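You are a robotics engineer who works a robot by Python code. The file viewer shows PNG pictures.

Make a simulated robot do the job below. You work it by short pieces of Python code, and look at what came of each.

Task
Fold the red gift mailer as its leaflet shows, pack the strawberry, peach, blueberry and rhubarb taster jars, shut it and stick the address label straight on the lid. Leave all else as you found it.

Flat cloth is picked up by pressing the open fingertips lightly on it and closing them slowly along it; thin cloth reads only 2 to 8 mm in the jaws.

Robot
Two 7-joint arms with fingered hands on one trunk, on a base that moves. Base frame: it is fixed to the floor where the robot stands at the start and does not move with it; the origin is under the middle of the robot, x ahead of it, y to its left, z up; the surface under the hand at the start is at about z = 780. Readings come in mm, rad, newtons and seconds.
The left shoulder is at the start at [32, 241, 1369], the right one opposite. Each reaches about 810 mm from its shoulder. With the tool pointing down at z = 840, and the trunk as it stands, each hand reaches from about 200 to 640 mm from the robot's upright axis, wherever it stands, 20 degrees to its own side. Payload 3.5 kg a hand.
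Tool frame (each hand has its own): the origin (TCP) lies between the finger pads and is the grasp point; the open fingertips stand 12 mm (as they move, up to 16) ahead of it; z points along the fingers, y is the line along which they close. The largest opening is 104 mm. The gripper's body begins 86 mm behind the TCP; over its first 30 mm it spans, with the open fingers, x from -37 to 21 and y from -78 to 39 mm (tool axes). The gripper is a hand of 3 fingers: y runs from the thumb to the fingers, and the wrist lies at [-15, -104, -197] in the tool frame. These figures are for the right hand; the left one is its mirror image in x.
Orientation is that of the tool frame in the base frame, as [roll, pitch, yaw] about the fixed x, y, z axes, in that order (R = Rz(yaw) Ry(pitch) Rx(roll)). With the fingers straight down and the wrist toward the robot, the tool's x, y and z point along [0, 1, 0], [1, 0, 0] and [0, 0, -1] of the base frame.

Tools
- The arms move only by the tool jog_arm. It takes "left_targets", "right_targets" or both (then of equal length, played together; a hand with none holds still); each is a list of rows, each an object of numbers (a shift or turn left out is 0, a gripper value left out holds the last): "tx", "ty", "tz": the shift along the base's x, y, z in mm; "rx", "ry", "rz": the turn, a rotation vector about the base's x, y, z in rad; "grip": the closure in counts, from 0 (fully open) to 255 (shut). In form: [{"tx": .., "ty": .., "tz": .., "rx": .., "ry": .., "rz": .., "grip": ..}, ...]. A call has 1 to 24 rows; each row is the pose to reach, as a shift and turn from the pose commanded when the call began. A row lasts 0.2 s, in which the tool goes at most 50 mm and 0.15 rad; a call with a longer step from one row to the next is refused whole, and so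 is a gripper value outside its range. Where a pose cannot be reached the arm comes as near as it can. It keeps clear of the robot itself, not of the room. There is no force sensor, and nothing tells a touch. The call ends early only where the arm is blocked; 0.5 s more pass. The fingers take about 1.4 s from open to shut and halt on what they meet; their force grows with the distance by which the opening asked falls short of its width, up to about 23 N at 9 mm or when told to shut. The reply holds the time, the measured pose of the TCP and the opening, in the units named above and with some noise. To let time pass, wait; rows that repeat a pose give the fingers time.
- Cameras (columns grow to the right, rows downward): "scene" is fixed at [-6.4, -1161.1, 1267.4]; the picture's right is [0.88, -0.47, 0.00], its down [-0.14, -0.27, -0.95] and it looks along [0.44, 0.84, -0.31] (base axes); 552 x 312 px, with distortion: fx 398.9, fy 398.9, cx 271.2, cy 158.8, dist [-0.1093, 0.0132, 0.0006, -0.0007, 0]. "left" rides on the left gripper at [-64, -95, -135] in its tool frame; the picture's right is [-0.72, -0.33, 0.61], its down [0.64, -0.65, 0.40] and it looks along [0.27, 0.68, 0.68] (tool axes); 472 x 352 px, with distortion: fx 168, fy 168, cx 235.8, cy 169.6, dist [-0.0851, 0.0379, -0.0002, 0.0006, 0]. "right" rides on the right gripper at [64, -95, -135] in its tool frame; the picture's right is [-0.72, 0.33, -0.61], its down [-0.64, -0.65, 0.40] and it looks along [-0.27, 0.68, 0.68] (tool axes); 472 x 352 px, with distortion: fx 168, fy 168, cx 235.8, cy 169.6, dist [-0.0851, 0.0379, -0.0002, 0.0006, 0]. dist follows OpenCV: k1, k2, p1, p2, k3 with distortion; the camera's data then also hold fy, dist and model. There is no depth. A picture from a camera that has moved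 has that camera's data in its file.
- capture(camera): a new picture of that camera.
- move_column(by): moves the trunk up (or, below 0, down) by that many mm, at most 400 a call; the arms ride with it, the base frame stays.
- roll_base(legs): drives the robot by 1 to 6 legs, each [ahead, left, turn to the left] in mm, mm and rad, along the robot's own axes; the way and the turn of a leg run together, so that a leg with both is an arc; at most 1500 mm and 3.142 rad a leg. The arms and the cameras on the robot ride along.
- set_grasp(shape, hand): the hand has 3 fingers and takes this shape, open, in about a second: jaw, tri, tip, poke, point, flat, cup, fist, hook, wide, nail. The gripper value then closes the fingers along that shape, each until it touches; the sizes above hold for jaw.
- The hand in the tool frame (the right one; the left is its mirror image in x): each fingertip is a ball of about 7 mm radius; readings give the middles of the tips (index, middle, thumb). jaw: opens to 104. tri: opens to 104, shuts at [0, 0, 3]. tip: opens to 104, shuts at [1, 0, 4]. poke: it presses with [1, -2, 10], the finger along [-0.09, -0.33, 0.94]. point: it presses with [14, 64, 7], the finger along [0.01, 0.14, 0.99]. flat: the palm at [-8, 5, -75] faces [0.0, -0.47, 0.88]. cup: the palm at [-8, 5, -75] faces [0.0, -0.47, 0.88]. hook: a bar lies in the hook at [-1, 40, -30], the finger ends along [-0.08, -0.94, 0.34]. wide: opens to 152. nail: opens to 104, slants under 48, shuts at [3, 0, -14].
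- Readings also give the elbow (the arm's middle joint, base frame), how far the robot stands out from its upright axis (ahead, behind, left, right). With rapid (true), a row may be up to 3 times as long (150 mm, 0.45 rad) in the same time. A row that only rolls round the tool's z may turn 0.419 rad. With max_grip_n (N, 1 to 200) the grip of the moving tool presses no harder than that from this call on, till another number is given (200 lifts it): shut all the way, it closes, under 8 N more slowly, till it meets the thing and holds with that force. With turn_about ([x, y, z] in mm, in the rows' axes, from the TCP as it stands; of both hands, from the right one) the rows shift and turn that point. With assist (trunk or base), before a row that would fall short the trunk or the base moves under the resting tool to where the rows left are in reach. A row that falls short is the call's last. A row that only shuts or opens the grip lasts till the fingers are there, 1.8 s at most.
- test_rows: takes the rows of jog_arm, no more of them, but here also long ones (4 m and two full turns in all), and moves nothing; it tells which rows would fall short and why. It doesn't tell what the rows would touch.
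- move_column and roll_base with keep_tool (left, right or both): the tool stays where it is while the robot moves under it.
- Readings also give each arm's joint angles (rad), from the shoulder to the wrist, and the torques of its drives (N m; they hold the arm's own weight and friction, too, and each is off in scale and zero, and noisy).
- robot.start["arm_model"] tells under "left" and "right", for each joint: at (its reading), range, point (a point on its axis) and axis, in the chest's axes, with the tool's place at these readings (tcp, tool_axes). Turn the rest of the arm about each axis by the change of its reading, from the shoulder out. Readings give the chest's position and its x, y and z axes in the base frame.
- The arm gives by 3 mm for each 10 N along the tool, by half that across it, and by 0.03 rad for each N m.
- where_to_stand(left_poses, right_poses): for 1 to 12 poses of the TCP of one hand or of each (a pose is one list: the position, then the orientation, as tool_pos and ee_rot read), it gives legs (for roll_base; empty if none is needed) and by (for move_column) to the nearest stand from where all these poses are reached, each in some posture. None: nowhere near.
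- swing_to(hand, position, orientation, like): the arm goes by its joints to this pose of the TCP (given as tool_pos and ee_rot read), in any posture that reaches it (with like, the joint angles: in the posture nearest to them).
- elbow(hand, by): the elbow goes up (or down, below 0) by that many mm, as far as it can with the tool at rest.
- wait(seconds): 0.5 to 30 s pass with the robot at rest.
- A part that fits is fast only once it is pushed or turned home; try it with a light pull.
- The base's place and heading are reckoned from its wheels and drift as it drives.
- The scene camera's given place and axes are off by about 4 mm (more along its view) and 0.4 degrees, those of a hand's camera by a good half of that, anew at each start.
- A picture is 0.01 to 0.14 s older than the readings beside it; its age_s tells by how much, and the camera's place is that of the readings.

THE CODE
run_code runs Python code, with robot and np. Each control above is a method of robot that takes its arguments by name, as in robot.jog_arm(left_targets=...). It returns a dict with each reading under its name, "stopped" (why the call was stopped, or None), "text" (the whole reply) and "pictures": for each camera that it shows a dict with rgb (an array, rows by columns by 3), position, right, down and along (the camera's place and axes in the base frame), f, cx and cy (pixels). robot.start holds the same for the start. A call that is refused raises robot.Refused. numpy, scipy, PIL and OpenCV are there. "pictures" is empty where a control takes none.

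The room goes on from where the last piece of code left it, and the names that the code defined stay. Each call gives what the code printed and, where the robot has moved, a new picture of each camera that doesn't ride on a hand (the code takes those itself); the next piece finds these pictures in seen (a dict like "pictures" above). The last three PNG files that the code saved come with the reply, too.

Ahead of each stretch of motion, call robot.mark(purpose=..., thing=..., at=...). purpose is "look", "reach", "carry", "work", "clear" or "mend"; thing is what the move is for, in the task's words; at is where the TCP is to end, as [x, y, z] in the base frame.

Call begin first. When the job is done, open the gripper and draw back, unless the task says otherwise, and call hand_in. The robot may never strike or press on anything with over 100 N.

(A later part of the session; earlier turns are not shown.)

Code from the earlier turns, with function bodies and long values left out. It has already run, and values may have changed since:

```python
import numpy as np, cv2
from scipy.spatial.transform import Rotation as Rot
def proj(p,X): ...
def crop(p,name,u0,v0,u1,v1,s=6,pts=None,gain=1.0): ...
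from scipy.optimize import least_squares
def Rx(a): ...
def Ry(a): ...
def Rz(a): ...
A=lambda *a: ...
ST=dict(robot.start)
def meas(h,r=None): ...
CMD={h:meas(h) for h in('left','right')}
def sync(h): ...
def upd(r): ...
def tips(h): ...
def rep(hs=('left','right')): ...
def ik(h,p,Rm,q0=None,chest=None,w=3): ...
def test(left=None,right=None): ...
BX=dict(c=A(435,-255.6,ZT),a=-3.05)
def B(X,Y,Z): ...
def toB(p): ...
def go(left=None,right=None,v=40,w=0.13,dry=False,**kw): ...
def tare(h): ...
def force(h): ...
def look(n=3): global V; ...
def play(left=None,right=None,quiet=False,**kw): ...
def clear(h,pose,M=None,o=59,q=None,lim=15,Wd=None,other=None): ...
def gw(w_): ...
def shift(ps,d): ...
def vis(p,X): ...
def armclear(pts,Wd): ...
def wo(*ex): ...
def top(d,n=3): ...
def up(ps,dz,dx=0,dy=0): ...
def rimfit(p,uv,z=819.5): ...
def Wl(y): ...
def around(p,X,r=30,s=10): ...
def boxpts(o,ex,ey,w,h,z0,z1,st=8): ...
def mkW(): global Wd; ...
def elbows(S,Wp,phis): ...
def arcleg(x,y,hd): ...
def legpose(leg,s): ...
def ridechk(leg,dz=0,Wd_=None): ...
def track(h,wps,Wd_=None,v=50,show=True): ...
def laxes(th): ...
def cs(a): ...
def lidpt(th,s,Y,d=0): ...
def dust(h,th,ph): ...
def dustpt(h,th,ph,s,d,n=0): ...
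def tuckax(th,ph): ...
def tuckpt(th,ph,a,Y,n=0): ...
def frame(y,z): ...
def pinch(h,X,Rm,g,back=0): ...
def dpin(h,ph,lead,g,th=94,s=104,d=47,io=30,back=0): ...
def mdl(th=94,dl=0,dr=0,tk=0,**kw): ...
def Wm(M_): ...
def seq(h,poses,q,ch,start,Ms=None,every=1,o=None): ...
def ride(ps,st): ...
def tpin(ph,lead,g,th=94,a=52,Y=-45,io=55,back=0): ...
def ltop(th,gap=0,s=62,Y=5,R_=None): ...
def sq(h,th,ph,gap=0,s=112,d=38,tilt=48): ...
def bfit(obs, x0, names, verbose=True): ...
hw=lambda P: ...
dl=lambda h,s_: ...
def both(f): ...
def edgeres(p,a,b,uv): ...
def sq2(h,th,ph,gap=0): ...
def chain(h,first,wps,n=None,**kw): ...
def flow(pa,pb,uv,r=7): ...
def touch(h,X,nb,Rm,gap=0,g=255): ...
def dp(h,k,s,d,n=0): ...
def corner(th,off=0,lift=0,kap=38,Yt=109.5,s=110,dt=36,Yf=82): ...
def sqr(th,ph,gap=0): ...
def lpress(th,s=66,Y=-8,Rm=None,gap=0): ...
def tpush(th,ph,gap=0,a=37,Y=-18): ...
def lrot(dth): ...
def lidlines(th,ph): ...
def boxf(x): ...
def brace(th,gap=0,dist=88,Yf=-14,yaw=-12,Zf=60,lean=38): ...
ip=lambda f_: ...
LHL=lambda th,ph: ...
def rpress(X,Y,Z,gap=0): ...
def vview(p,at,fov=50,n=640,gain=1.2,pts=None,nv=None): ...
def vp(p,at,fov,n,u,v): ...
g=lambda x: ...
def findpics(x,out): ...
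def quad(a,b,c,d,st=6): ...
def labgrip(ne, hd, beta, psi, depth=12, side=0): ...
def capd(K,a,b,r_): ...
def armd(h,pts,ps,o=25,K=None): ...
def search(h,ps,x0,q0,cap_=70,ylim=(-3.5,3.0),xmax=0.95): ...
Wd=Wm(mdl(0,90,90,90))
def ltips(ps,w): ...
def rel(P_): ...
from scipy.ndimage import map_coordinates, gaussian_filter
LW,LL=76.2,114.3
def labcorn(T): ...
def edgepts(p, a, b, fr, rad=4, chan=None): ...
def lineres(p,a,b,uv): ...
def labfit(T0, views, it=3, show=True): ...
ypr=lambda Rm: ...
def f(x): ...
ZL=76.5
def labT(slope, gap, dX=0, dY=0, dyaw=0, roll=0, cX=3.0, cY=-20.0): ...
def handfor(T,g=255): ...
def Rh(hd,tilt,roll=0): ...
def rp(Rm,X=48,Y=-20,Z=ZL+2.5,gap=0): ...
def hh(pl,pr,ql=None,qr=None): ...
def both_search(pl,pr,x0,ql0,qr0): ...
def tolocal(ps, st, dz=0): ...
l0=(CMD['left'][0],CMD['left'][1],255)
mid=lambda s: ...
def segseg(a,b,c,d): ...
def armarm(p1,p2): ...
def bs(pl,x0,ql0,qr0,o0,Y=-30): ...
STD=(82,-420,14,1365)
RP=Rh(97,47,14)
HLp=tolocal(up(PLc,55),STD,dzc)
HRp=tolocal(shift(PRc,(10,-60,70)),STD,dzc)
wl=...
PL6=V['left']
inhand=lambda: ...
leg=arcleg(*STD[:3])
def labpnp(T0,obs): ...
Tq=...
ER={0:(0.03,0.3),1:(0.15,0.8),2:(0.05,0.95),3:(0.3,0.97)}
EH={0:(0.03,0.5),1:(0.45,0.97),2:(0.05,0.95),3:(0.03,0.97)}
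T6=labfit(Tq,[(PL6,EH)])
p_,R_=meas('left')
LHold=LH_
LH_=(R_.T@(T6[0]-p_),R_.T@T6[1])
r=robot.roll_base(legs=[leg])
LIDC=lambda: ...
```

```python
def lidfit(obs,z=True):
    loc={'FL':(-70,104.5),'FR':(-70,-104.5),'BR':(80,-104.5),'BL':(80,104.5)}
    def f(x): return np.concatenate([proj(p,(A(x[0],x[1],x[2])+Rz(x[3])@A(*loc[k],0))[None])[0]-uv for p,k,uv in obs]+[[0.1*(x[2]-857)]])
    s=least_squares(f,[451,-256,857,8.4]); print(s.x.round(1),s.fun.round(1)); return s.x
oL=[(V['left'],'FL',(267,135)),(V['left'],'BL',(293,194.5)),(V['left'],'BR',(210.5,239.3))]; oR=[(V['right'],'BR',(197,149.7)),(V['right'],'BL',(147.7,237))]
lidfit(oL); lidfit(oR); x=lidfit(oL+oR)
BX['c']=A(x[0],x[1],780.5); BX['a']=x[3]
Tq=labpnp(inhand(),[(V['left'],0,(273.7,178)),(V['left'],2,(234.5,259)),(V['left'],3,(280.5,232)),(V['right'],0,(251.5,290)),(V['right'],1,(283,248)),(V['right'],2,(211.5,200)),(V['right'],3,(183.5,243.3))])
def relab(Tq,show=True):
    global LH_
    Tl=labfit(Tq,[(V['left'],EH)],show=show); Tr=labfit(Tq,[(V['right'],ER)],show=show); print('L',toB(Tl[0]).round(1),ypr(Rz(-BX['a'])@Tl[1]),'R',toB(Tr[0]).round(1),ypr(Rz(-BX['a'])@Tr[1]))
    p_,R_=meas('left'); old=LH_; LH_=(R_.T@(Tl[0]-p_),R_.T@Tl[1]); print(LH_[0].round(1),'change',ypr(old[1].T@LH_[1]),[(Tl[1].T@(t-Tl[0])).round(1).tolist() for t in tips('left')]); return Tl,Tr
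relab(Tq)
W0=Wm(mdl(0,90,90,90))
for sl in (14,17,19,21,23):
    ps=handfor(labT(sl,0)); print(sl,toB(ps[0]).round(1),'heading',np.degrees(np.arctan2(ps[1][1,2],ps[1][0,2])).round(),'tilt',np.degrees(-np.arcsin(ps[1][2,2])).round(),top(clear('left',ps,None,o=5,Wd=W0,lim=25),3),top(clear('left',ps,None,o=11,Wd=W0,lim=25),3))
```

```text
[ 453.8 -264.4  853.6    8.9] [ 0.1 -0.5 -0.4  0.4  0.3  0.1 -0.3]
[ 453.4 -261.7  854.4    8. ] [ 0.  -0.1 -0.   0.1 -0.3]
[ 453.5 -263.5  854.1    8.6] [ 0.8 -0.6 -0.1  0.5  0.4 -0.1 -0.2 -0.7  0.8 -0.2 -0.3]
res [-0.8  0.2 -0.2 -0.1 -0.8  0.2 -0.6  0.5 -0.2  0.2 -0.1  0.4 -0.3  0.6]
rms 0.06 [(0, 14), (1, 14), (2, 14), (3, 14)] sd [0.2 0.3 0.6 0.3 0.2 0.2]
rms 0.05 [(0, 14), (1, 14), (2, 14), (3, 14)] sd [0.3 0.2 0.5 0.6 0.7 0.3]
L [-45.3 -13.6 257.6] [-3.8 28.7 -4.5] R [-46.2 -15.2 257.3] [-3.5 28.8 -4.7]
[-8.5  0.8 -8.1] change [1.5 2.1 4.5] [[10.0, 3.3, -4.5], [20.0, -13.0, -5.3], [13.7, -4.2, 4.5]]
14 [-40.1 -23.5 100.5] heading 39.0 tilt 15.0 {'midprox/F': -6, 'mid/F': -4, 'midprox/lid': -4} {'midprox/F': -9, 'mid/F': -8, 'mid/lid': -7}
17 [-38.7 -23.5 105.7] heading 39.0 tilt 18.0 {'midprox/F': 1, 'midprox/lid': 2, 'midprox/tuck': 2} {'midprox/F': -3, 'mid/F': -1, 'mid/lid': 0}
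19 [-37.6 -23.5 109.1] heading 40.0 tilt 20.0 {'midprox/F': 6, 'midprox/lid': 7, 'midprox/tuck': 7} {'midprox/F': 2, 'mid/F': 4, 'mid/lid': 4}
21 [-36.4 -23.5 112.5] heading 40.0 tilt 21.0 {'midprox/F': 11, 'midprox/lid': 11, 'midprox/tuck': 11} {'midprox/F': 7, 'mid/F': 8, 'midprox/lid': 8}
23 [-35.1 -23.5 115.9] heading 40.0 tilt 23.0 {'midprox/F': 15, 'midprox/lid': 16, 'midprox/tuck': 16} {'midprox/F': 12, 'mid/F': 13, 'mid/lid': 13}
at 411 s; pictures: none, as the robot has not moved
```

```python
r=robot.move_column(by=-95); upd(r); sync('left'); sync('right'); print(r['stopped'],ST['chest position']); rep(['left','right'])
look(4); relab(inhand())
def plan_arms(pl,pr):
    q1,e1,p1=ik('left',pl[0],pl[1]); q2,e2,p2=ik('right',pr[0],pr[1]); print(round(e1),q1.round(2),round(e2),q2.round(2),'arms',round(armarm(p1,p2)),'hands',hh(pl,pr),p2[3].round())
PLc=handfor(labT(20,0,cX=4.3)); PRc=rp(RP,50,-24,ZL+4); plan_arms(PLc,PRc)
crop(V['left'],'l.png',150,100,400,352,5,pts=np.r_[labcorn(inhand()),LIDC()],gain=1.2)
crop(V['right'],'r.png',100,100,350,352,5,pts=np.r_[labcorn(inhand()),LIDC()],gain=1.1)
```

```text
None [91.9, -413.5, 1367.8]
t 413.2 stopped None
left [ 421.3 -286.   938.8] err [0. 0. 0.] [0. 0. 0.] w 0.1 q [0.71, 0.04, -1.49, 1.56, 0.33, -1.92, -1.55] tq [8.26, -3.94, 3.62, 2.69, -0.26, -0.15, -0.14] elb [244.9, -146.1, 1133.8]
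   tips [[418.1, -282.5, 935.8], [427.2, -292.9, 932.7], [426.1, -285.9, 942.5]]
right [ 522.5 -333.3  944.5] err [0. 0. 0.] [0. 0. 0.] w 0.2 q [1.0, 0.29, -1.33, 1.33, -1.96, 1.43, -0.29] tq [12.02, -1.29, 4.48, 2.36, 0.06, -0.12, 0.04] elb [423.9, -641.1, 1203.0]
   tips [[527.4, -332.5, 939.3], [512.5, -330.9, 943.9], [520.9, -332.4, 944.2]]
rms 0.06 [(0, 14), (1, 14), (2, 14), (3, 14)] sd [0.2 0.3 0.6 0.3 0.2 0.2]
rms 0.07 [(0, 14), (1, 14), (2, 14), (3, 14)] sd [0.3 0.2 0.5 0.6 0.7 0.3]
L [-47.  -13.5 164.3] [-4.2 28.4 -5.6] R [-47.2 -14.3 162.6] [-4.  28.3 -5.2]
[ -9.    2.3 -10.2] change [-0.2 -0.2 -0.9] [[12.3, 1.0, -3.5], [21.1, -10.1, -3.3], [15.9, -3.9, 5.7]]
0 [ 0.7 -0.1 -1.6  1.3  0.2 -1.8 -1.4] 0 [ 0.9  0.1 -1.4  1.  -2.   1.3 -0.4] arms 55 hands (48, 'midtip', 'mid') [ 398. -572. 1182.]
at 413 s; pictures: scene, l.png, r.png
```

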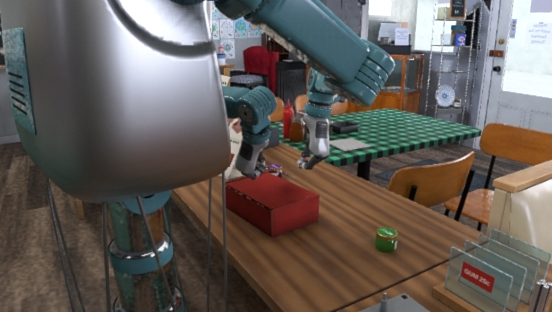

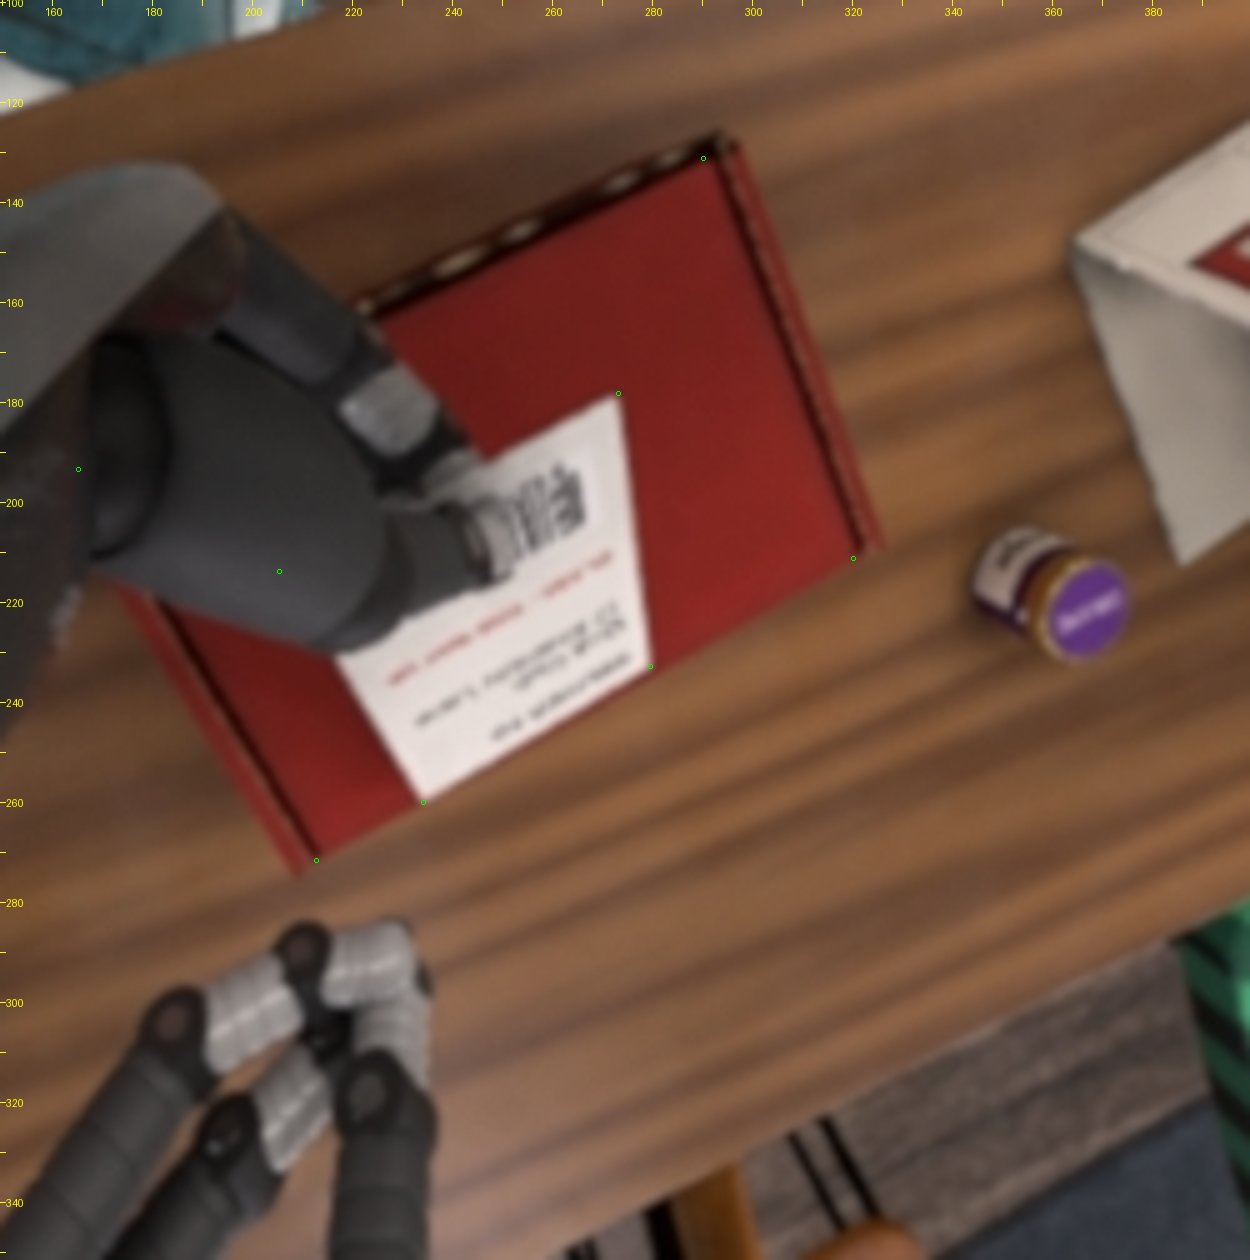

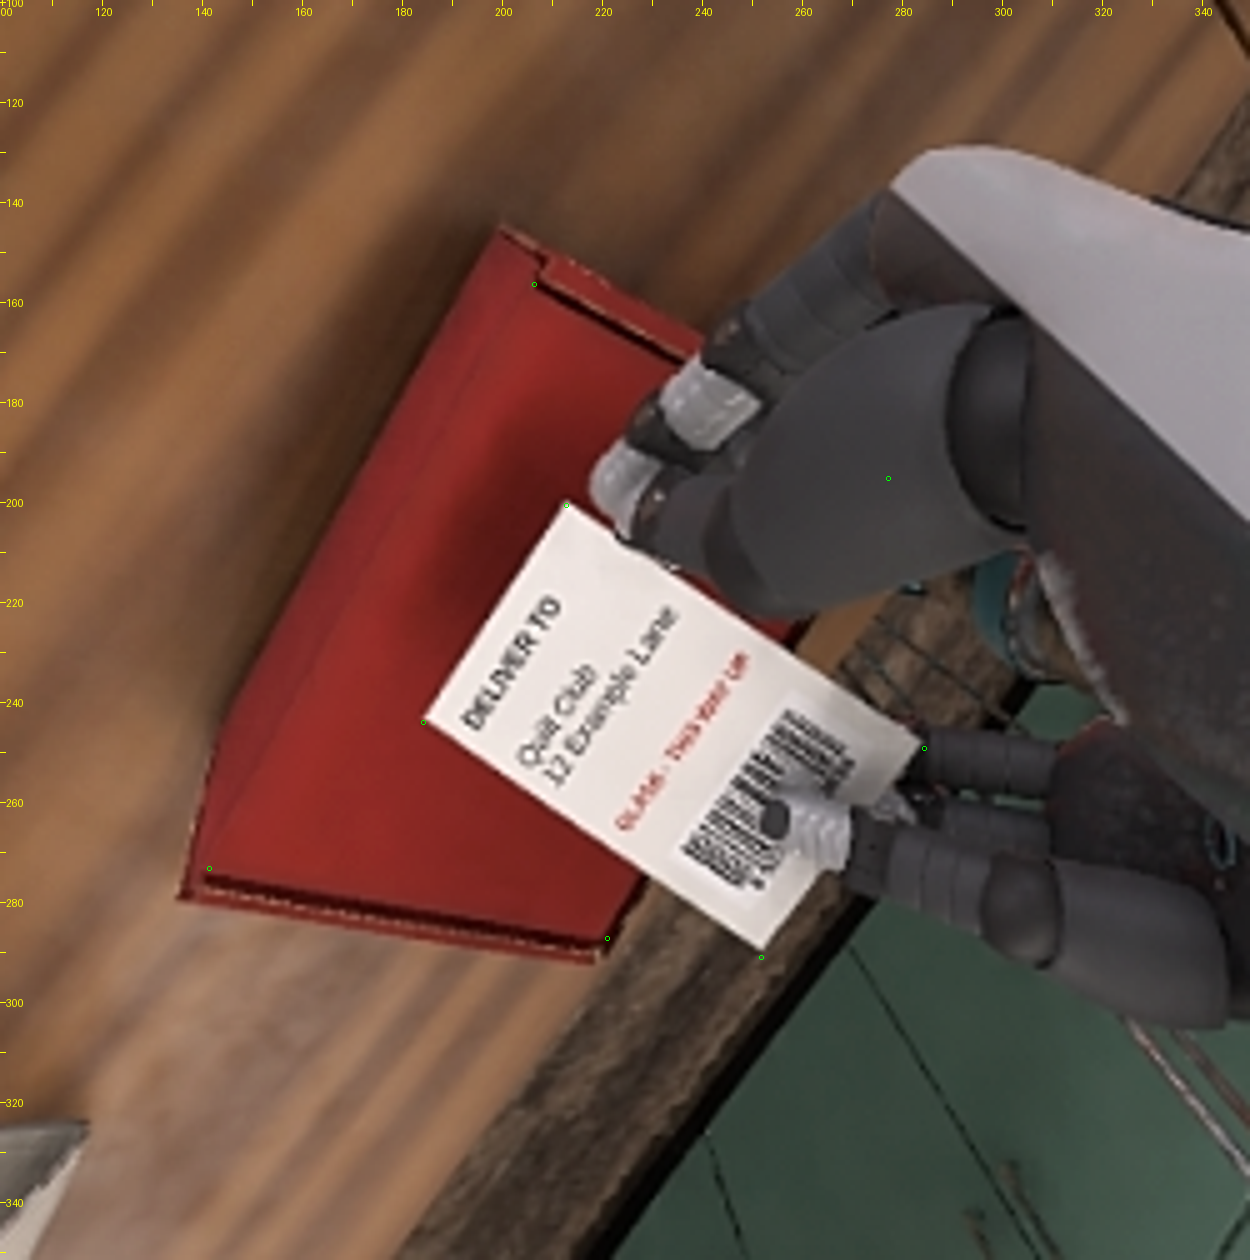

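```python
def edgepts2(p,a,b,fr,inside,chan,rad=3.5,thr=1.2):
    g=chan(p['rgb'].astype(float)); out=[]; qi=proj(p,inside[None])[0]
    for t in fr:
        q=proj(p,np.array([a+(b-a)*t,a+(b-a)*(t+.01)])); d=q[1]-q[0]; d/=np.linalg.norm(d); n=np.array([-d[1],d[0]])
        if n@(qi-q[0])<0: n=-n
        if not(5<q[0,0]<466 and 5<q[0,1]<346): continue
        s=np.arange(-rad,rad+.01,.25); prof=np.mean([map_coordinates(g,[q[0,1]+s*n[1]+k*d[1],q[0,0]+s*n[0]+k*d[0]],order=1) for k in(-1,0,1)],0)
        gr=np.gradient(gaussian_filter(prof,1.5)); i=gr.argmax()
        if 2<i<len(s)-3 and gr[i]>thr:
            w_=np.clip(gr-0.5*gr[i],0,None)*(np.abs(s-s[i])<1.6); out.append(q[0]+n*(w_@s)/w_.sum())
    return np.array(out)
RG=lambda im:im[...,0]-im[...,1]
LID4=np.array([(-75.2,104.5,0),(-75.2,-104.5,0),(75.2,-104.5,0),(75.2,104.5,0)])  # edges 0 front,1 right,2 back,3 left
def lidfit2(views,x0=None,name=None,free=False):
    x=np.r_[B(5,0,74),BX['a'],0,0] if x0 is None else np.array(x0)
    cor=lambda x:x[:3]+LID4@(Rz(x[3])@Ry(x[4])@Rx(x[5])).T
    for k in range(3):
        C=cor(x); D=[(p,e,edgepts2(p,C[e],C[(e+1)%4],np.linspace(*rg,14),x[:3],RG)) for p,E in views for e,rgs in E.items() for rg in rgs]; D=[d for d in D if len(d[2])]
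        def f(x):
            C=cor(x); return np.concatenate([lineres(p,C[e],C[(e+1)%4],uv) for p,e,uv in D]+[[0.05*(x[2]-855)],(0.02 if free else 3)*x[4:]])
        s=least_squares(f,x,loss='soft_l1',f_scale=0.4); x=s.x
    print(x.round(1),'rms',np.sqrt(np.mean(s.fun**2)).round(2),[(e,len(uv),round(np.mean(lineres(p,cor(x)[e],cor(x)[(e+1)%4],uv)),1)) for p,e,uv in D])
    return x
EL={0:[(0.04,0.45)],1:[(0.35,0.95)],2:[(0.02,0.12),(0.7,0.97)],3:[(0.05,0.95)]}
xl=lidfit2([(V['left'],EL)]); lidfit2([(V['left'],EL)],free=True)
xr=lidfit2([(V['right'],{0:[(0.02,0.12)],1:[(0.6,0.95)],3:[(0.05,0.95)]})])
crop(V['right'],'r.png',125,135,240,300,8,pts=[xr[:3]+Rz(xr[3])@A(75.2,Y,0) for Y in range(-100,101,20)],gain=1.6)
```

```text
[ 459.8 -259.9  854.4    8.7   -0.1    0. ] rms 0.16 [(0, 14, np.float64(0.1)), (1, 13, np.float64(-0.1)), (2, 14, np.float64(0.0)), (2, 14, np.float64(0.2)), (3, 14, np.float64(-0.1))]
[ 459.7 -259.7  854.     8.6   -0.7   -0. ] rms 0.13 [(0, 14, np.float64(0.1)), (1, 13, np.float64(-0.0)), (2, 14, np.float64(0.0)), (2, 14, np.float64(0.1)), (3, 14, np.float64(-0.0))]
[ 460.5 -260.8  855.9    8.8   -0.     0. ] rms 0.08 [(0, 14, np.float64(0.0)), (1, 13, np.float64(0.0)), (3, 14, np.float64(-0.0))]
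at 413 s; pictures: r.png
```

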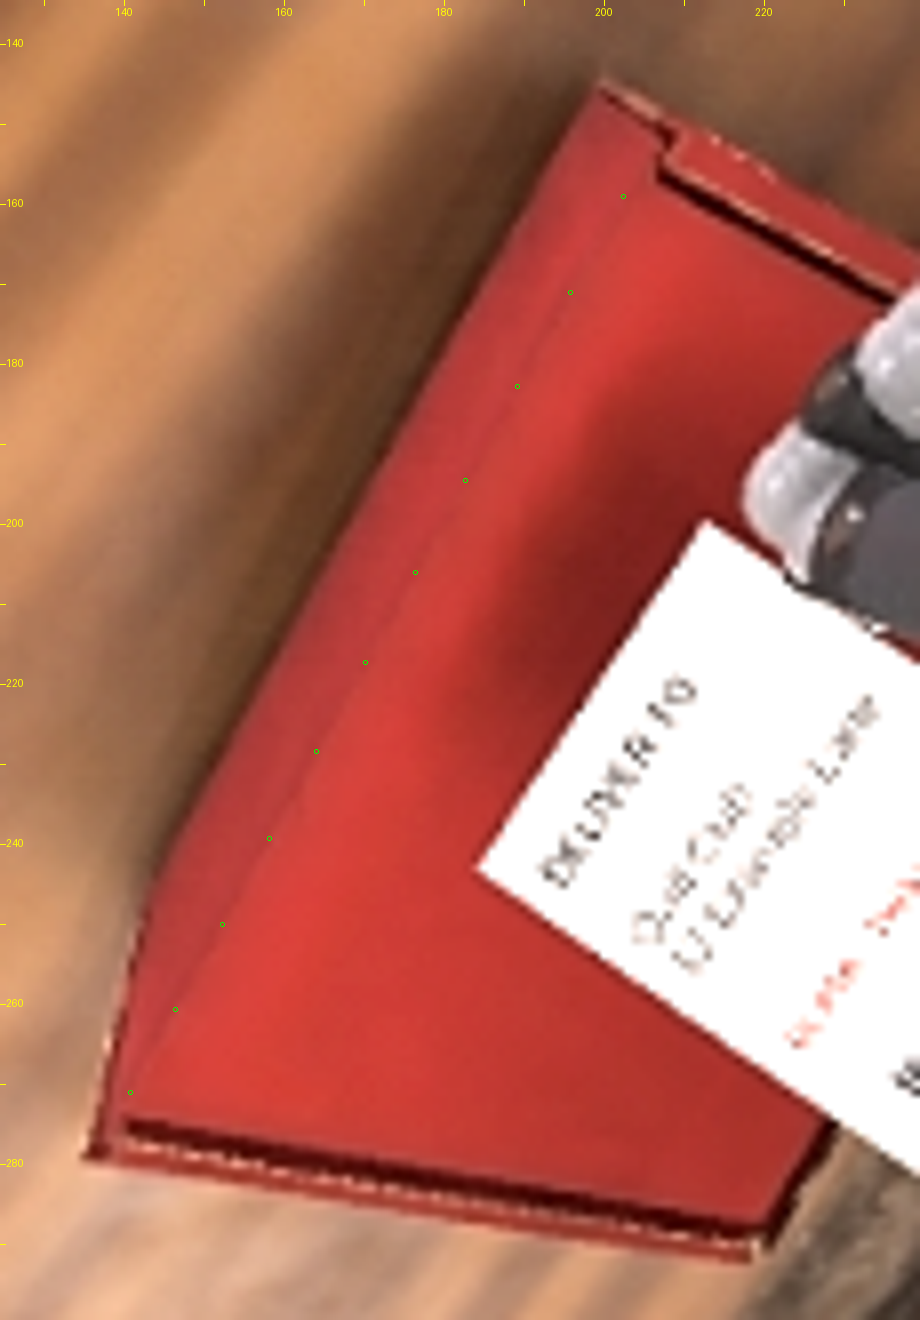

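```python
BX['a']=8.7; BX['c']=A(460,-260.2,780.5)-Rz(8.7)@A(5,0,0); ZL=75.0; W0=Wm(mdl(0,90,90,90))
CX,CY=4.5,-19.7
Ph=handfor(labT(20,6,cX=CX,cY=CY)); Rhov=rp(RP,51,-22,ZL+4,26)
print(top(clear('left',handfor(labT(20,0,cX=CX,cY=CY)),None,o=11,Wd=W0,lim=25),3)); plan_arms(Ph,Rhov)
t=test([Ph],[Rhov]); print(t[:60])
assert t.startswith('every row')
robot.mark(purpose='carry',thing='address label',at=Ph[0].round().tolist())
go(left=[Ph],right=[Rhov],v=14,w=0.05)
look(4)
def status():
    global Tl,Tr,xl
    Tl,Tr=relab(inhand(),False); xl=lidfit2([(V['left'],EL)])
    for n,T,x in(('L',Tl,xl),):
        Rl=Rz(x[3]); C=(labcorn(T)-x[:3])@Rl; fm=C[2:].mean(0); e=C[3]-C[2]
        print(n,'far edge middle',fm.round(1),'want',round(CX-5+LL/2,1),CY,'edge yaw',np.degrees(np.arctan2(-e[0],e[1])).round(1),'corner z',C[:,2].round(1))
status()
crop(V['left'],'l.png',150,100,400,352,5,pts=labcorn(Tl),gain=1.2)
crop(V['right'],'r.png',100,80,350,332,5,pts=labcorn(Tl),gain=1.1)
```

```text
{'midprox/F': 4, 'midprox/lid': 4, 'midprox/tuck': 4}
0 [ 0.7 -0.1 -1.6  1.3  0.2 -1.8 -1.4] 0 [ 1.   0.1 -1.4  1.  -2.   1.3 -0.3] arms 64 hands (47, 'thumbtip', 'mid') [ 406. -575. 1190.]
every row is in reach
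left fingertips at the last pose, as n
t 414.9 stopped None
left [ 424.3 -289.6  894.8] err [-1.5 -1.1 -1.4] [-0.1 -0.2  0.3] w 0.1 q [0.66, -0.06, -1.61, 1.31, 0.16, -1.81, -1.43] tq [7.87, -3.91, 3.28, 2.98, -0.29, -0.34, -0.17] elb [235.5, -178.1, 1125.1]
   tips [[421.3, -285.9, 891.7], [429.8, -294.7, 889.2], [428.5, -289.7, 899.1]]
right [ 506.2 -278.1  899.7] err [ 0.  -1.4  0.2] [-0.2 -0.   0.2] w 0.2 q [0.96, 0.07, -1.38, 1.04, -2.01, 1.33, -0.33] tq [12.2, -1.81, 3.81, 2.9, 0.07, -0.14, 0.09] elb [407.1, -576.6, 1190.6]
   tips [[511.1, -277.3, 894.5], [496.2, -275.7, 899.1], [504.6, -277.2, 899.4]]
L [-47.6 -21.6 119.4] [ 1.4 20.2  7.8] R [-45.3 -20.3 119.7] [ 2.1 21.5 -3.4]
[ -8.5   1.5 -11. ] change [1.1 0.4 7.5] [[12.7, 1.2, -4.3], [20.0, -8.8, -2.9], [16.2, -2.5, 5.5]]
[ 460.1 -259.5  855.     8.4   -0.     0.1] rms 0.54 [(0, 14, np.float64(0.0)), (1, 14, np.float64(-0.0)), (2, 12, np.float64(-0.5)), (2, 14, np.float64(0.1)), (3, 14, np.float64(-0.0))]
L far edge middle [ 54.5 -19.5   5.5] want 56.6 -19.7 edge yaw -1.1 corner z [49.8 40.1  0.6 10.3]
at 415 s; pictures: scene, l.png, r.png
```

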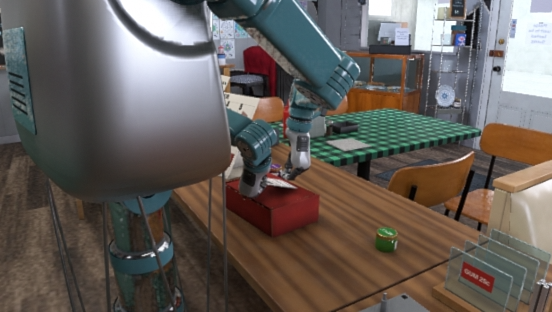

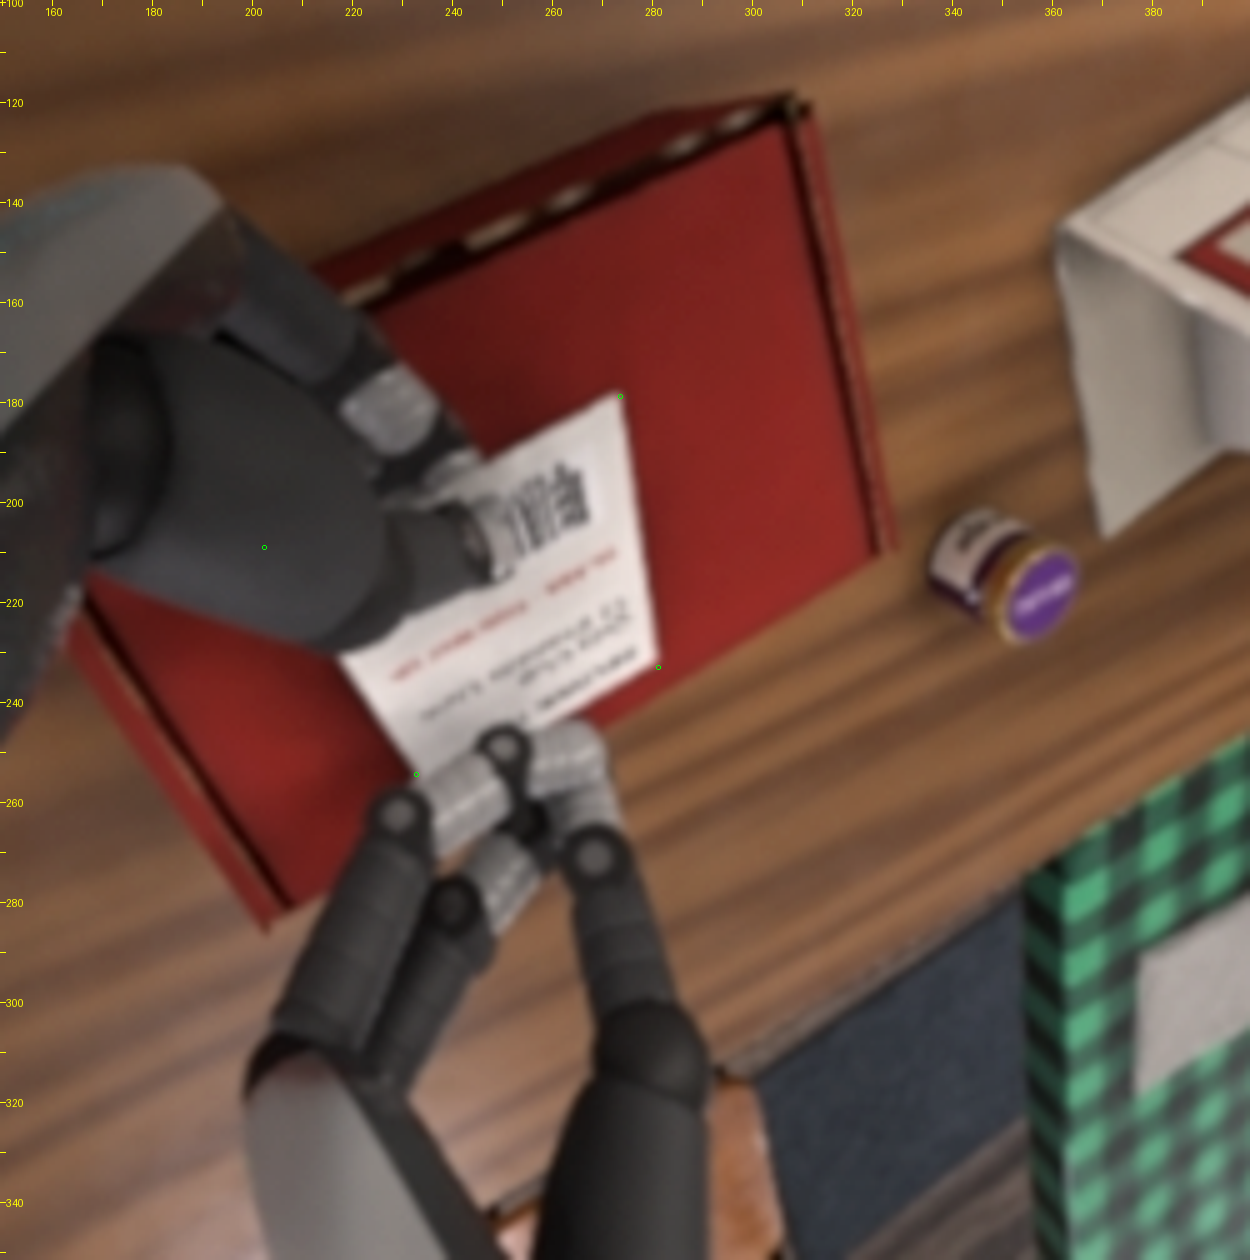

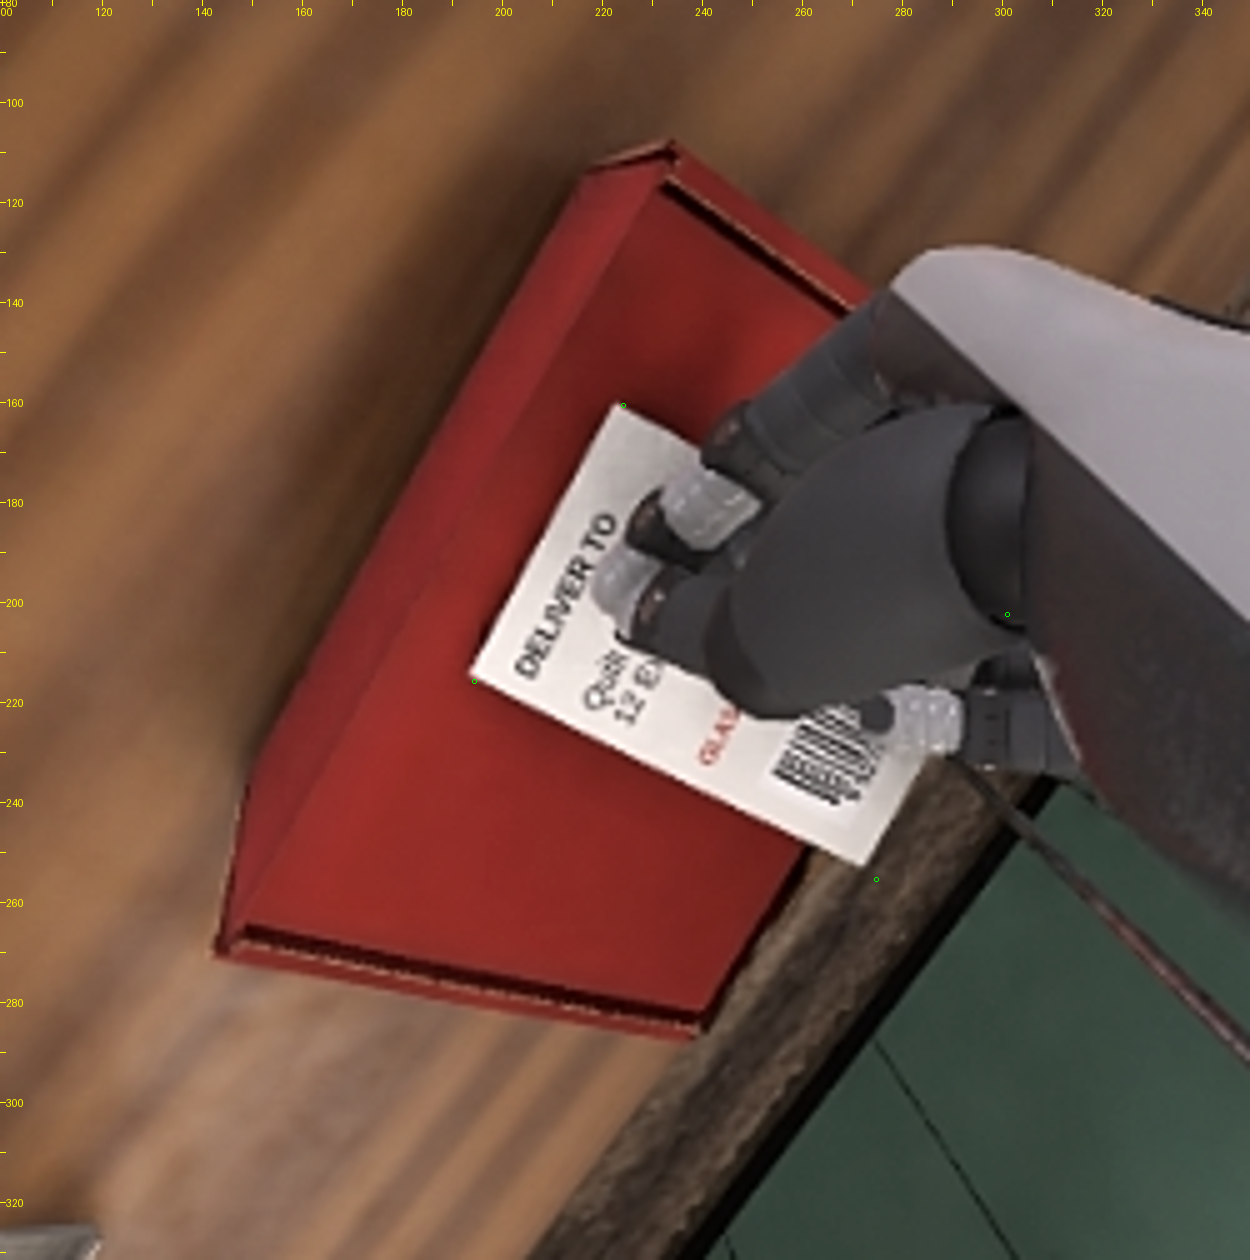

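```python
EH={0:(0.03,0.4),1:(0.45,0.8),2:(0.72,0.97),3:(0.03,0.97)}
ER={0:(0.03,0.28),1:(0.85,0.97),2:(0.05,0.95),3:(0.03,0.97)}
EL={0:[(0.04,0.45)],1:[(0.45,0.95)],2:[(0.55,0.97)],3:[(0.05,0.95)]}
ELR={0:[(0.02,0.22)],1:[(0.68,0.95)],3:[(0.05,0.95)]}
def status(T0=None):
    global Tl,Tr,xl,xr
    Tl,Tr=relab(T0 or inhand(),True); xl=lidfit2([(V['left'],EL)]); xr=lidfit2([(V['right'],ELR)])
    for n,T,x in(('L',Tl,xl),('R',Tr,xr)):
        Rl=Rz(x[3]); C=(labcorn(T)-x[:3])@Rl; fm=C[2:].mean(0); e=C[3]-C[2]; a=fm-C[:2].mean(0)
        print(n,'far edge middle',fm.round(1),'want',round(CX-5+LL/2,1),CY,'edge yaw',np.degrees(np.arctan2(-e[0],e[1])).round(1),'axis yaw',np.degrees(np.arctan2(a[1],a[0])).round(1),'corner z',C[:,2].round(1))
status(labT(20,6,cX=CX,cY=CY))
```

```text
rms 0.06 [(0, 14), (1, 14), (2, 14), (3, 14)] sd [0.3 0.3 0.5 0.7 0.1 0.2]
rms 0.06 [(0, 14), (1, 14), (2, 14), (3, 14)] sd [0.4 0.2 1.  2.  0.5 0.1]
L [-45.2 -20.1 120.1] [ 1.2 19.9  0.6] R [-45.7 -21.1 118.6] [ 1.4 19.9  0.6]
[-9.1  0.1 -8.6] change [-0.1 -0.3 -7.2] [[10.7, 0.3, -5.6], [18.0, -9.8, -5.5], [14.2, -4.6, 3.6]]
[ 460.3 -259.4  855.2    8.7   -0.    -0. ] rms 0.12 [(0, 14, np.float64(0.0)), (1, 14, np.float64(-0.0)), (2, 14, np.float64(0.1)), (3, 14, np.float64(-0.1))]
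[ 460.7 -260.4  856.     8.6   -0.     0. ] rms 0.1 [(0, 14, np.float64(0.0)), (1, 14, np.float64(-0.0)), (3, 14, np.float64(-0.0))]
L far edge middle [ 56.8 -18.4   6.5] want 56.6 -19.7 edge yaw 1.1 axis yaw 1.3 corner z [45.8 45.   6.1  6.9]
R far edge middle [ 56.1 -18.    4.3] want 56.6 -19.7 edge yaw 1.3 axis yaw 1.5 corner z [43.5 42.8  4.   4.7]
at 415 s; pictures: none, as the robot has not moved
```

```python
fm=labcorn(Tl)[2:].mean(0); c0=CMD['left']; Rc=Rz(-1.2)
Pc=(fm+Rc@(c0[0]-fm)+Rz(8.7)@A(0,-1.5,-6.5),Rc@c0[1],255)
Ph2=up(Pc,4)
idx=tips('right')[0]; want=B(52.5,-21,ZL+3.3+7.5-1.5); dR=want-idx; print(dR.round(1))
r0=(CMD['right'][0],CMD['right'][1],255)
Rr=[(r0[0]+A(dR[0]*a,dR[1]*a,dR[2]*b),r0[1],255) for a,b in[(.5,.25),(1,.5),(1,.72),(1,.88),(1,1)]]
robot.mark(purpose='work',thing='address label',at=Pc[0].round().tolist())
tare('right')
play([Ph2,up(Pc,1.5),Pc,Pc,Pc],Rr); print(force('right').round(1),[toB(t).round(1) for t in tips('right')],np.round(ST['right_fingertips'],1))
look(4)
EH={0:(0.03,0.4),1:(0.45,0.6),2:(0.78,0.97),3:(0.03,0.97)}
status()
crop(V['left'],'l.png',150,100,400,352,5,pts=labcorn(Tl),gain=1.2)
crop(V['right'],'r.png',100,80,350,332,5,pts=labcorn(Tl),gain=1.1)
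```

```text
[ -0.9   3.5 -29.7]
t 416.3 stopped None
left [ 424.1 -287.7  887.1] err [-1.6  0.3 -2.6] [-0.1 -0.1  0.1] w 0.1 q [0.65, -0.04, -1.62, 1.3, 0.16, -1.78, -1.44] tq [9.62, -5.85, 3.69, 3.54, -1.16, -0.42, -0.18] elb [231.3, -176.5, 1122.3]
   tips [[421.7, -282.1, 883.3], [432.2, -296.4, 879.7], [428.1, -287.4, 890.7]]
right [ 506.3 -273.7  876.6] err [ 1.1 -0.6  6.9] [-0.3  0.   0.2] w 0.2 q [0.94, 0.01, -1.39, 0.9, -2.01, 1.27, -0.4] tq [5.47, -2.28, 0.26, 0.58, 0.02, 0.22, 0.04] elb [396.8, -561.2, 1184.9]
   tips [[511.2, -272.9, 871.4], [496.6, -270.4, 878.4], [504.8, -272.6, 877.5]]
[ 1.  -4.5 17.1] [array([ 53.6, -20.3,  90.9]), array([ 39.7, -15.6,  97.9]), array([ 47.4, -19. ,  97. ])] [[  5.6   2.1   3.9]
 [-10.   -2.2   1.7]
 [ -1.7  -1.2   0.2]]
rms 0.05 [(0, 14), (1, 14), (2, 14), (3, 14)] sd [0.2 0.3 0.5 0.8 0.2 0.2]
rms 0.08 [(0, 14), (1, 12), (2, 14), (3, 14)] sd [0.4 0.2 0.8 1.5 0.3 0.1]
L [-47.2 -19.3 110.4] [ 0.5 16.8 -0.3] R [-47.4 -21.6 108.5] [ 0.7 16.8  0.1]
[ -8.    2.7 -10.4] change [ 0.6 -3.2 -1.1] [[12.8, 3.5, -4.0], [21.5, -12.4, -5.2], [15.9, -2.9, 4.6]]
[ 459.9 -260.3  854.6    8.5   -0.4    0. ] rms 0.2 [(0, 14, np.float64(0.1)), (1, 13, np.float64(-0.1)), (2, 14, np.float64(0.1)), (3, 14, np.float64(-0.1))]
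[ 463.4 -262.7  855.6    9.    -0.1    0. ] rms 0.15 [(0, 14, np.float64(0.0)), (1, 14, np.float64(-0.0)), (3, 14, np.float64(-0.0))]
L far edge middle [ 57.3 -18.2   3.2] want 56.6 -19.7 edge yaw 0.7 axis yaw 0.6 corner z [36.1 36.5  3.4  3. ]
R far edge middle [ 53.9 -17.7   0.5] want 56.6 -19.7 edge yaw 0.3 axis yaw 0.3 corner z [33.5 33.5  0.5  0.6]
at 416 s; pictures: scene, l.png, r.png
```

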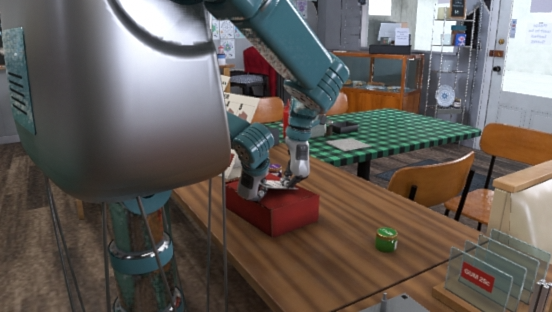

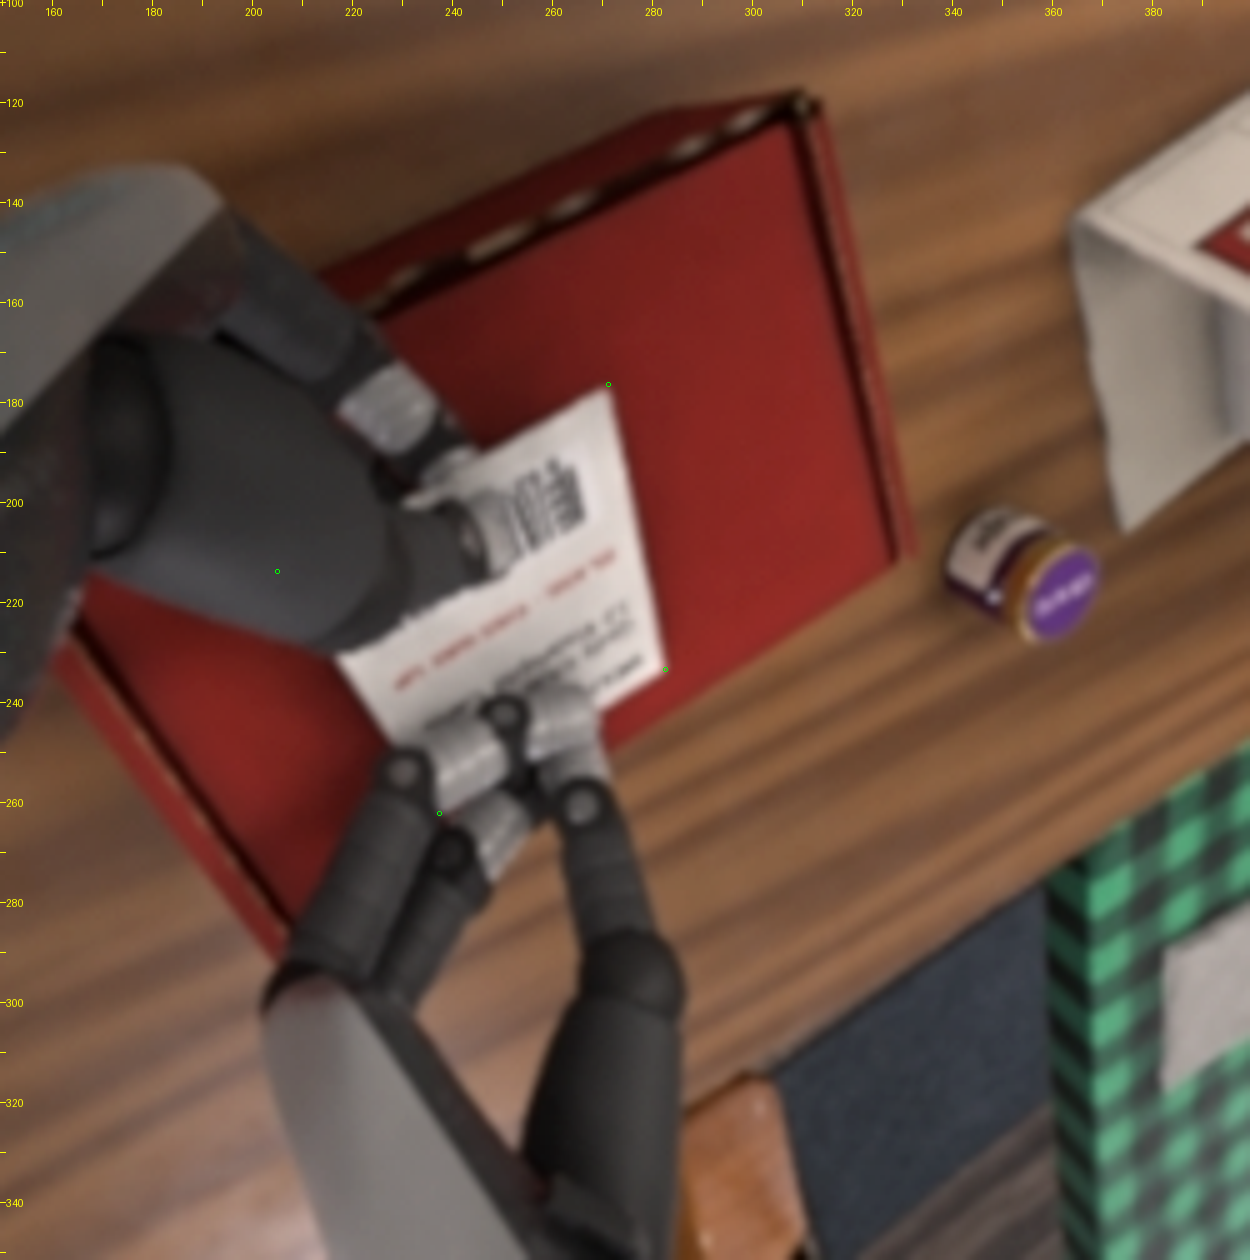

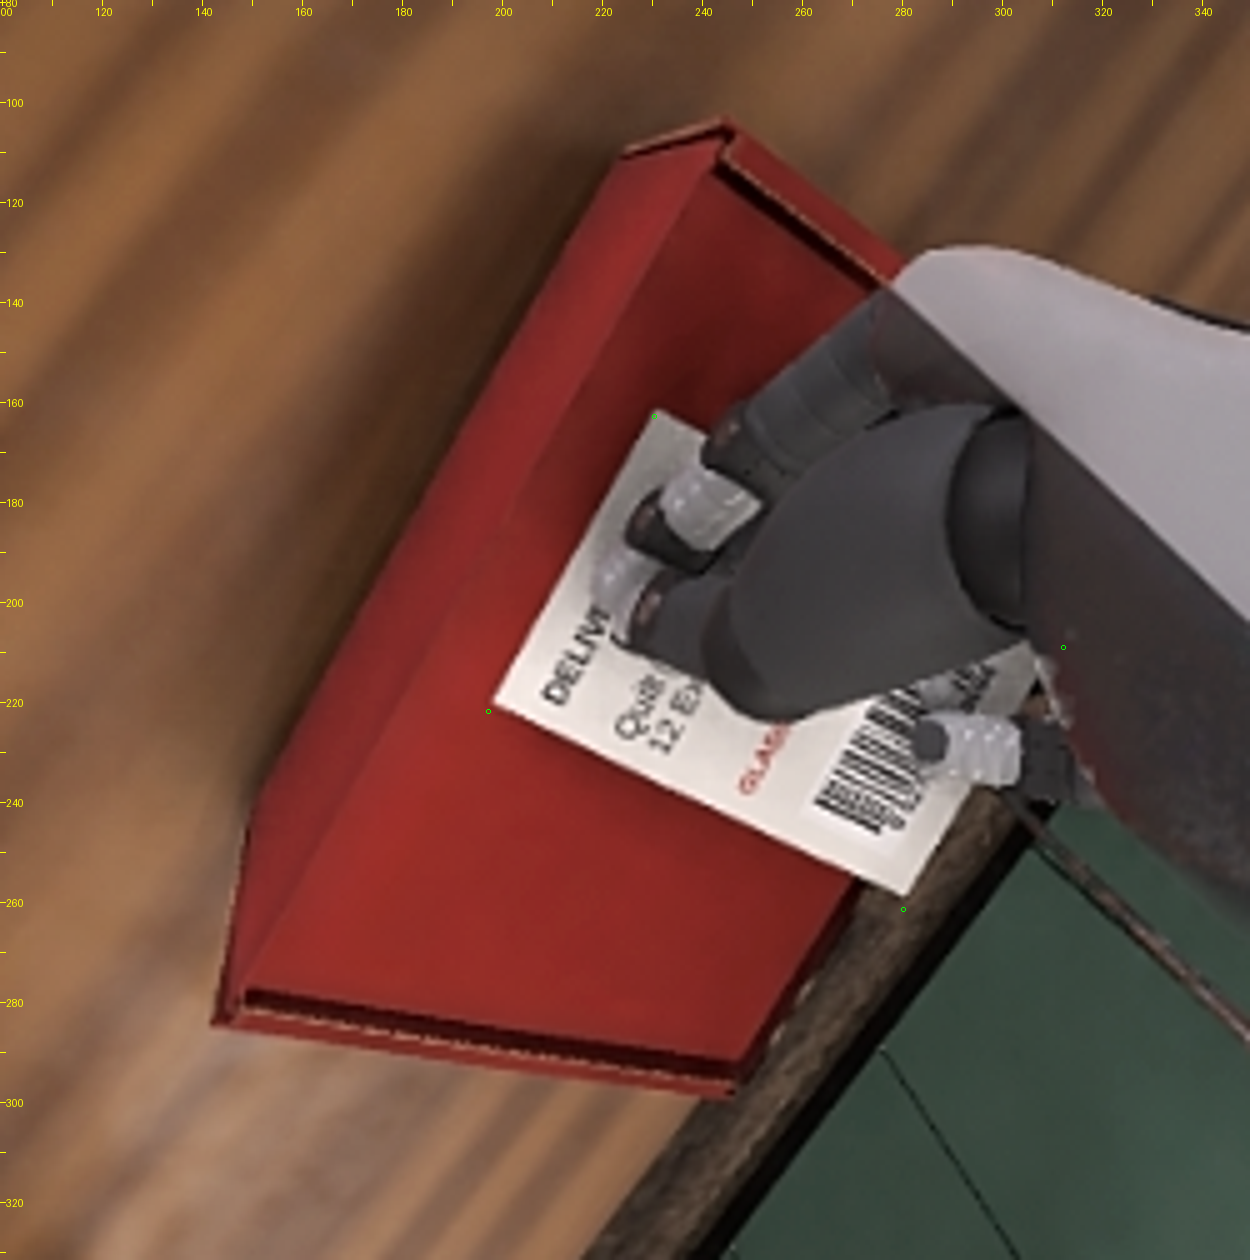

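```python
l0=(CMD['left'][0],CMD['left'][1],gw(15)); r0=(CMD['right'][0],CMD['right'][1],255)
Lr=[shift(l0,d) for d in[(0,0,2),(-1,0,4),(-6,0,4),(-14,0,4),(-23,0,4),(-32,0,4),(-42,0,5),(-52,0,7),(-60,0,12)]]
Rr=[up(r0,d) for d in[1,2,2,2,2,1.5,0.5,-0.5,-1]]
t=test(Lr,Rr); print(t[:200]); track('left',[Lr[-1]],W0,v=30)
assert t.startswith('every row')
robot.mark(purpose='clear',thing='address label',at=Lr[-1][0].round().tolist())
play(Lr,Rr); print(force('right').round(1),[toB(t).round(1) for t in tips('right')],np.round(ST['right_fingertips'],1))
look(4)
flatT=labT(0,0.5,cX=CX,cY=CY)
crop(V['left'],'l.png',170,100,420,352,5,pts=labcorn(flatT),gain=1.2)
crop(V['right'],'r.png',100,80,350,332,5,pts=labcorn(flatT),gain=1.1)
crop(V['scene'],'s.png',210,130,330,245,8,gain=1.3)
```

```text
every row is in reach
left fingertips at the last pose, as now bent (base frame): [[363.0, -291.0, 896.0], [373.0, -305.0, 893.0], [369.0, -296.0, 904.0]]
right fingertips at the last pose, as now ben
[ 406. -291.  894.] 0 [0.64, -0.03, -1.63, 1.38, 0.15, -1.84, -1.42] [ 226. -171. 1119.] {'fore/SR': 164, 'fore/F': 165}
[ 386. -294.  898.] 0 [0.61, -0.01, -1.65, 1.45, 0.14, -1.89, -1.39] [ 219. -168. 1114.] {'fore/SR': 176, 'fore/F': 177}
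[ 366. -297.  902.] 0 [0.59, -0.0, -1.67, 1.51, 0.12, -1.94, -1.36] [ 212. -166. 1109.] {'fore/SR': 189, 'fore/F': 190}
t 418.6 stopped None
left [ 363.4 -296.3  900.4] err [-3.   0.8 -1.3] [0.  0.2 0.1] w 19.1 q [0.58, 0.0, -1.67, 1.51, 0.12, -1.94, -1.36] tq [5.77, -4.06, 2.92, 3.32, -0.34, -0.38, -0.05] elb [211.7, -163.6, 1109.7]
   tips [[354.7, -289.2, 888.1], [363.9, -302.0, 881.9], [372.2, -296.6, 913.4]]
right [ 504.4 -274.4  869.5] err [-0.8 -1.3  0.8] [ 0.  -0.1  0. ] w 0.2 q [0.93, 0.01, -1.4, 0.89, -2.01, 1.25, -0.4] tq [11.11, -1.58, 3.08, 1.99, -0.18, -0.11, 0.13] elb [394.1, -558.3, 1182.0]
   tips [[509.1, -273.9, 865.0], [494.1, -271.1, 868.9], [502.9, -273.3, 870.4]]
[-1.  -1.2  4.4] [array([ 51.4, -20.9,  84.5]), array([ 37.1, -15.9,  88.4]), array([ 45.4, -19.4,  89.9])] [[  5.3   1.9   3.3]
 [-10.2  -0.5   3.5]
 [ -1.7  -1.2   0.2]]
at 419 s; pictures: scene, l.png, r.png, s.png
```

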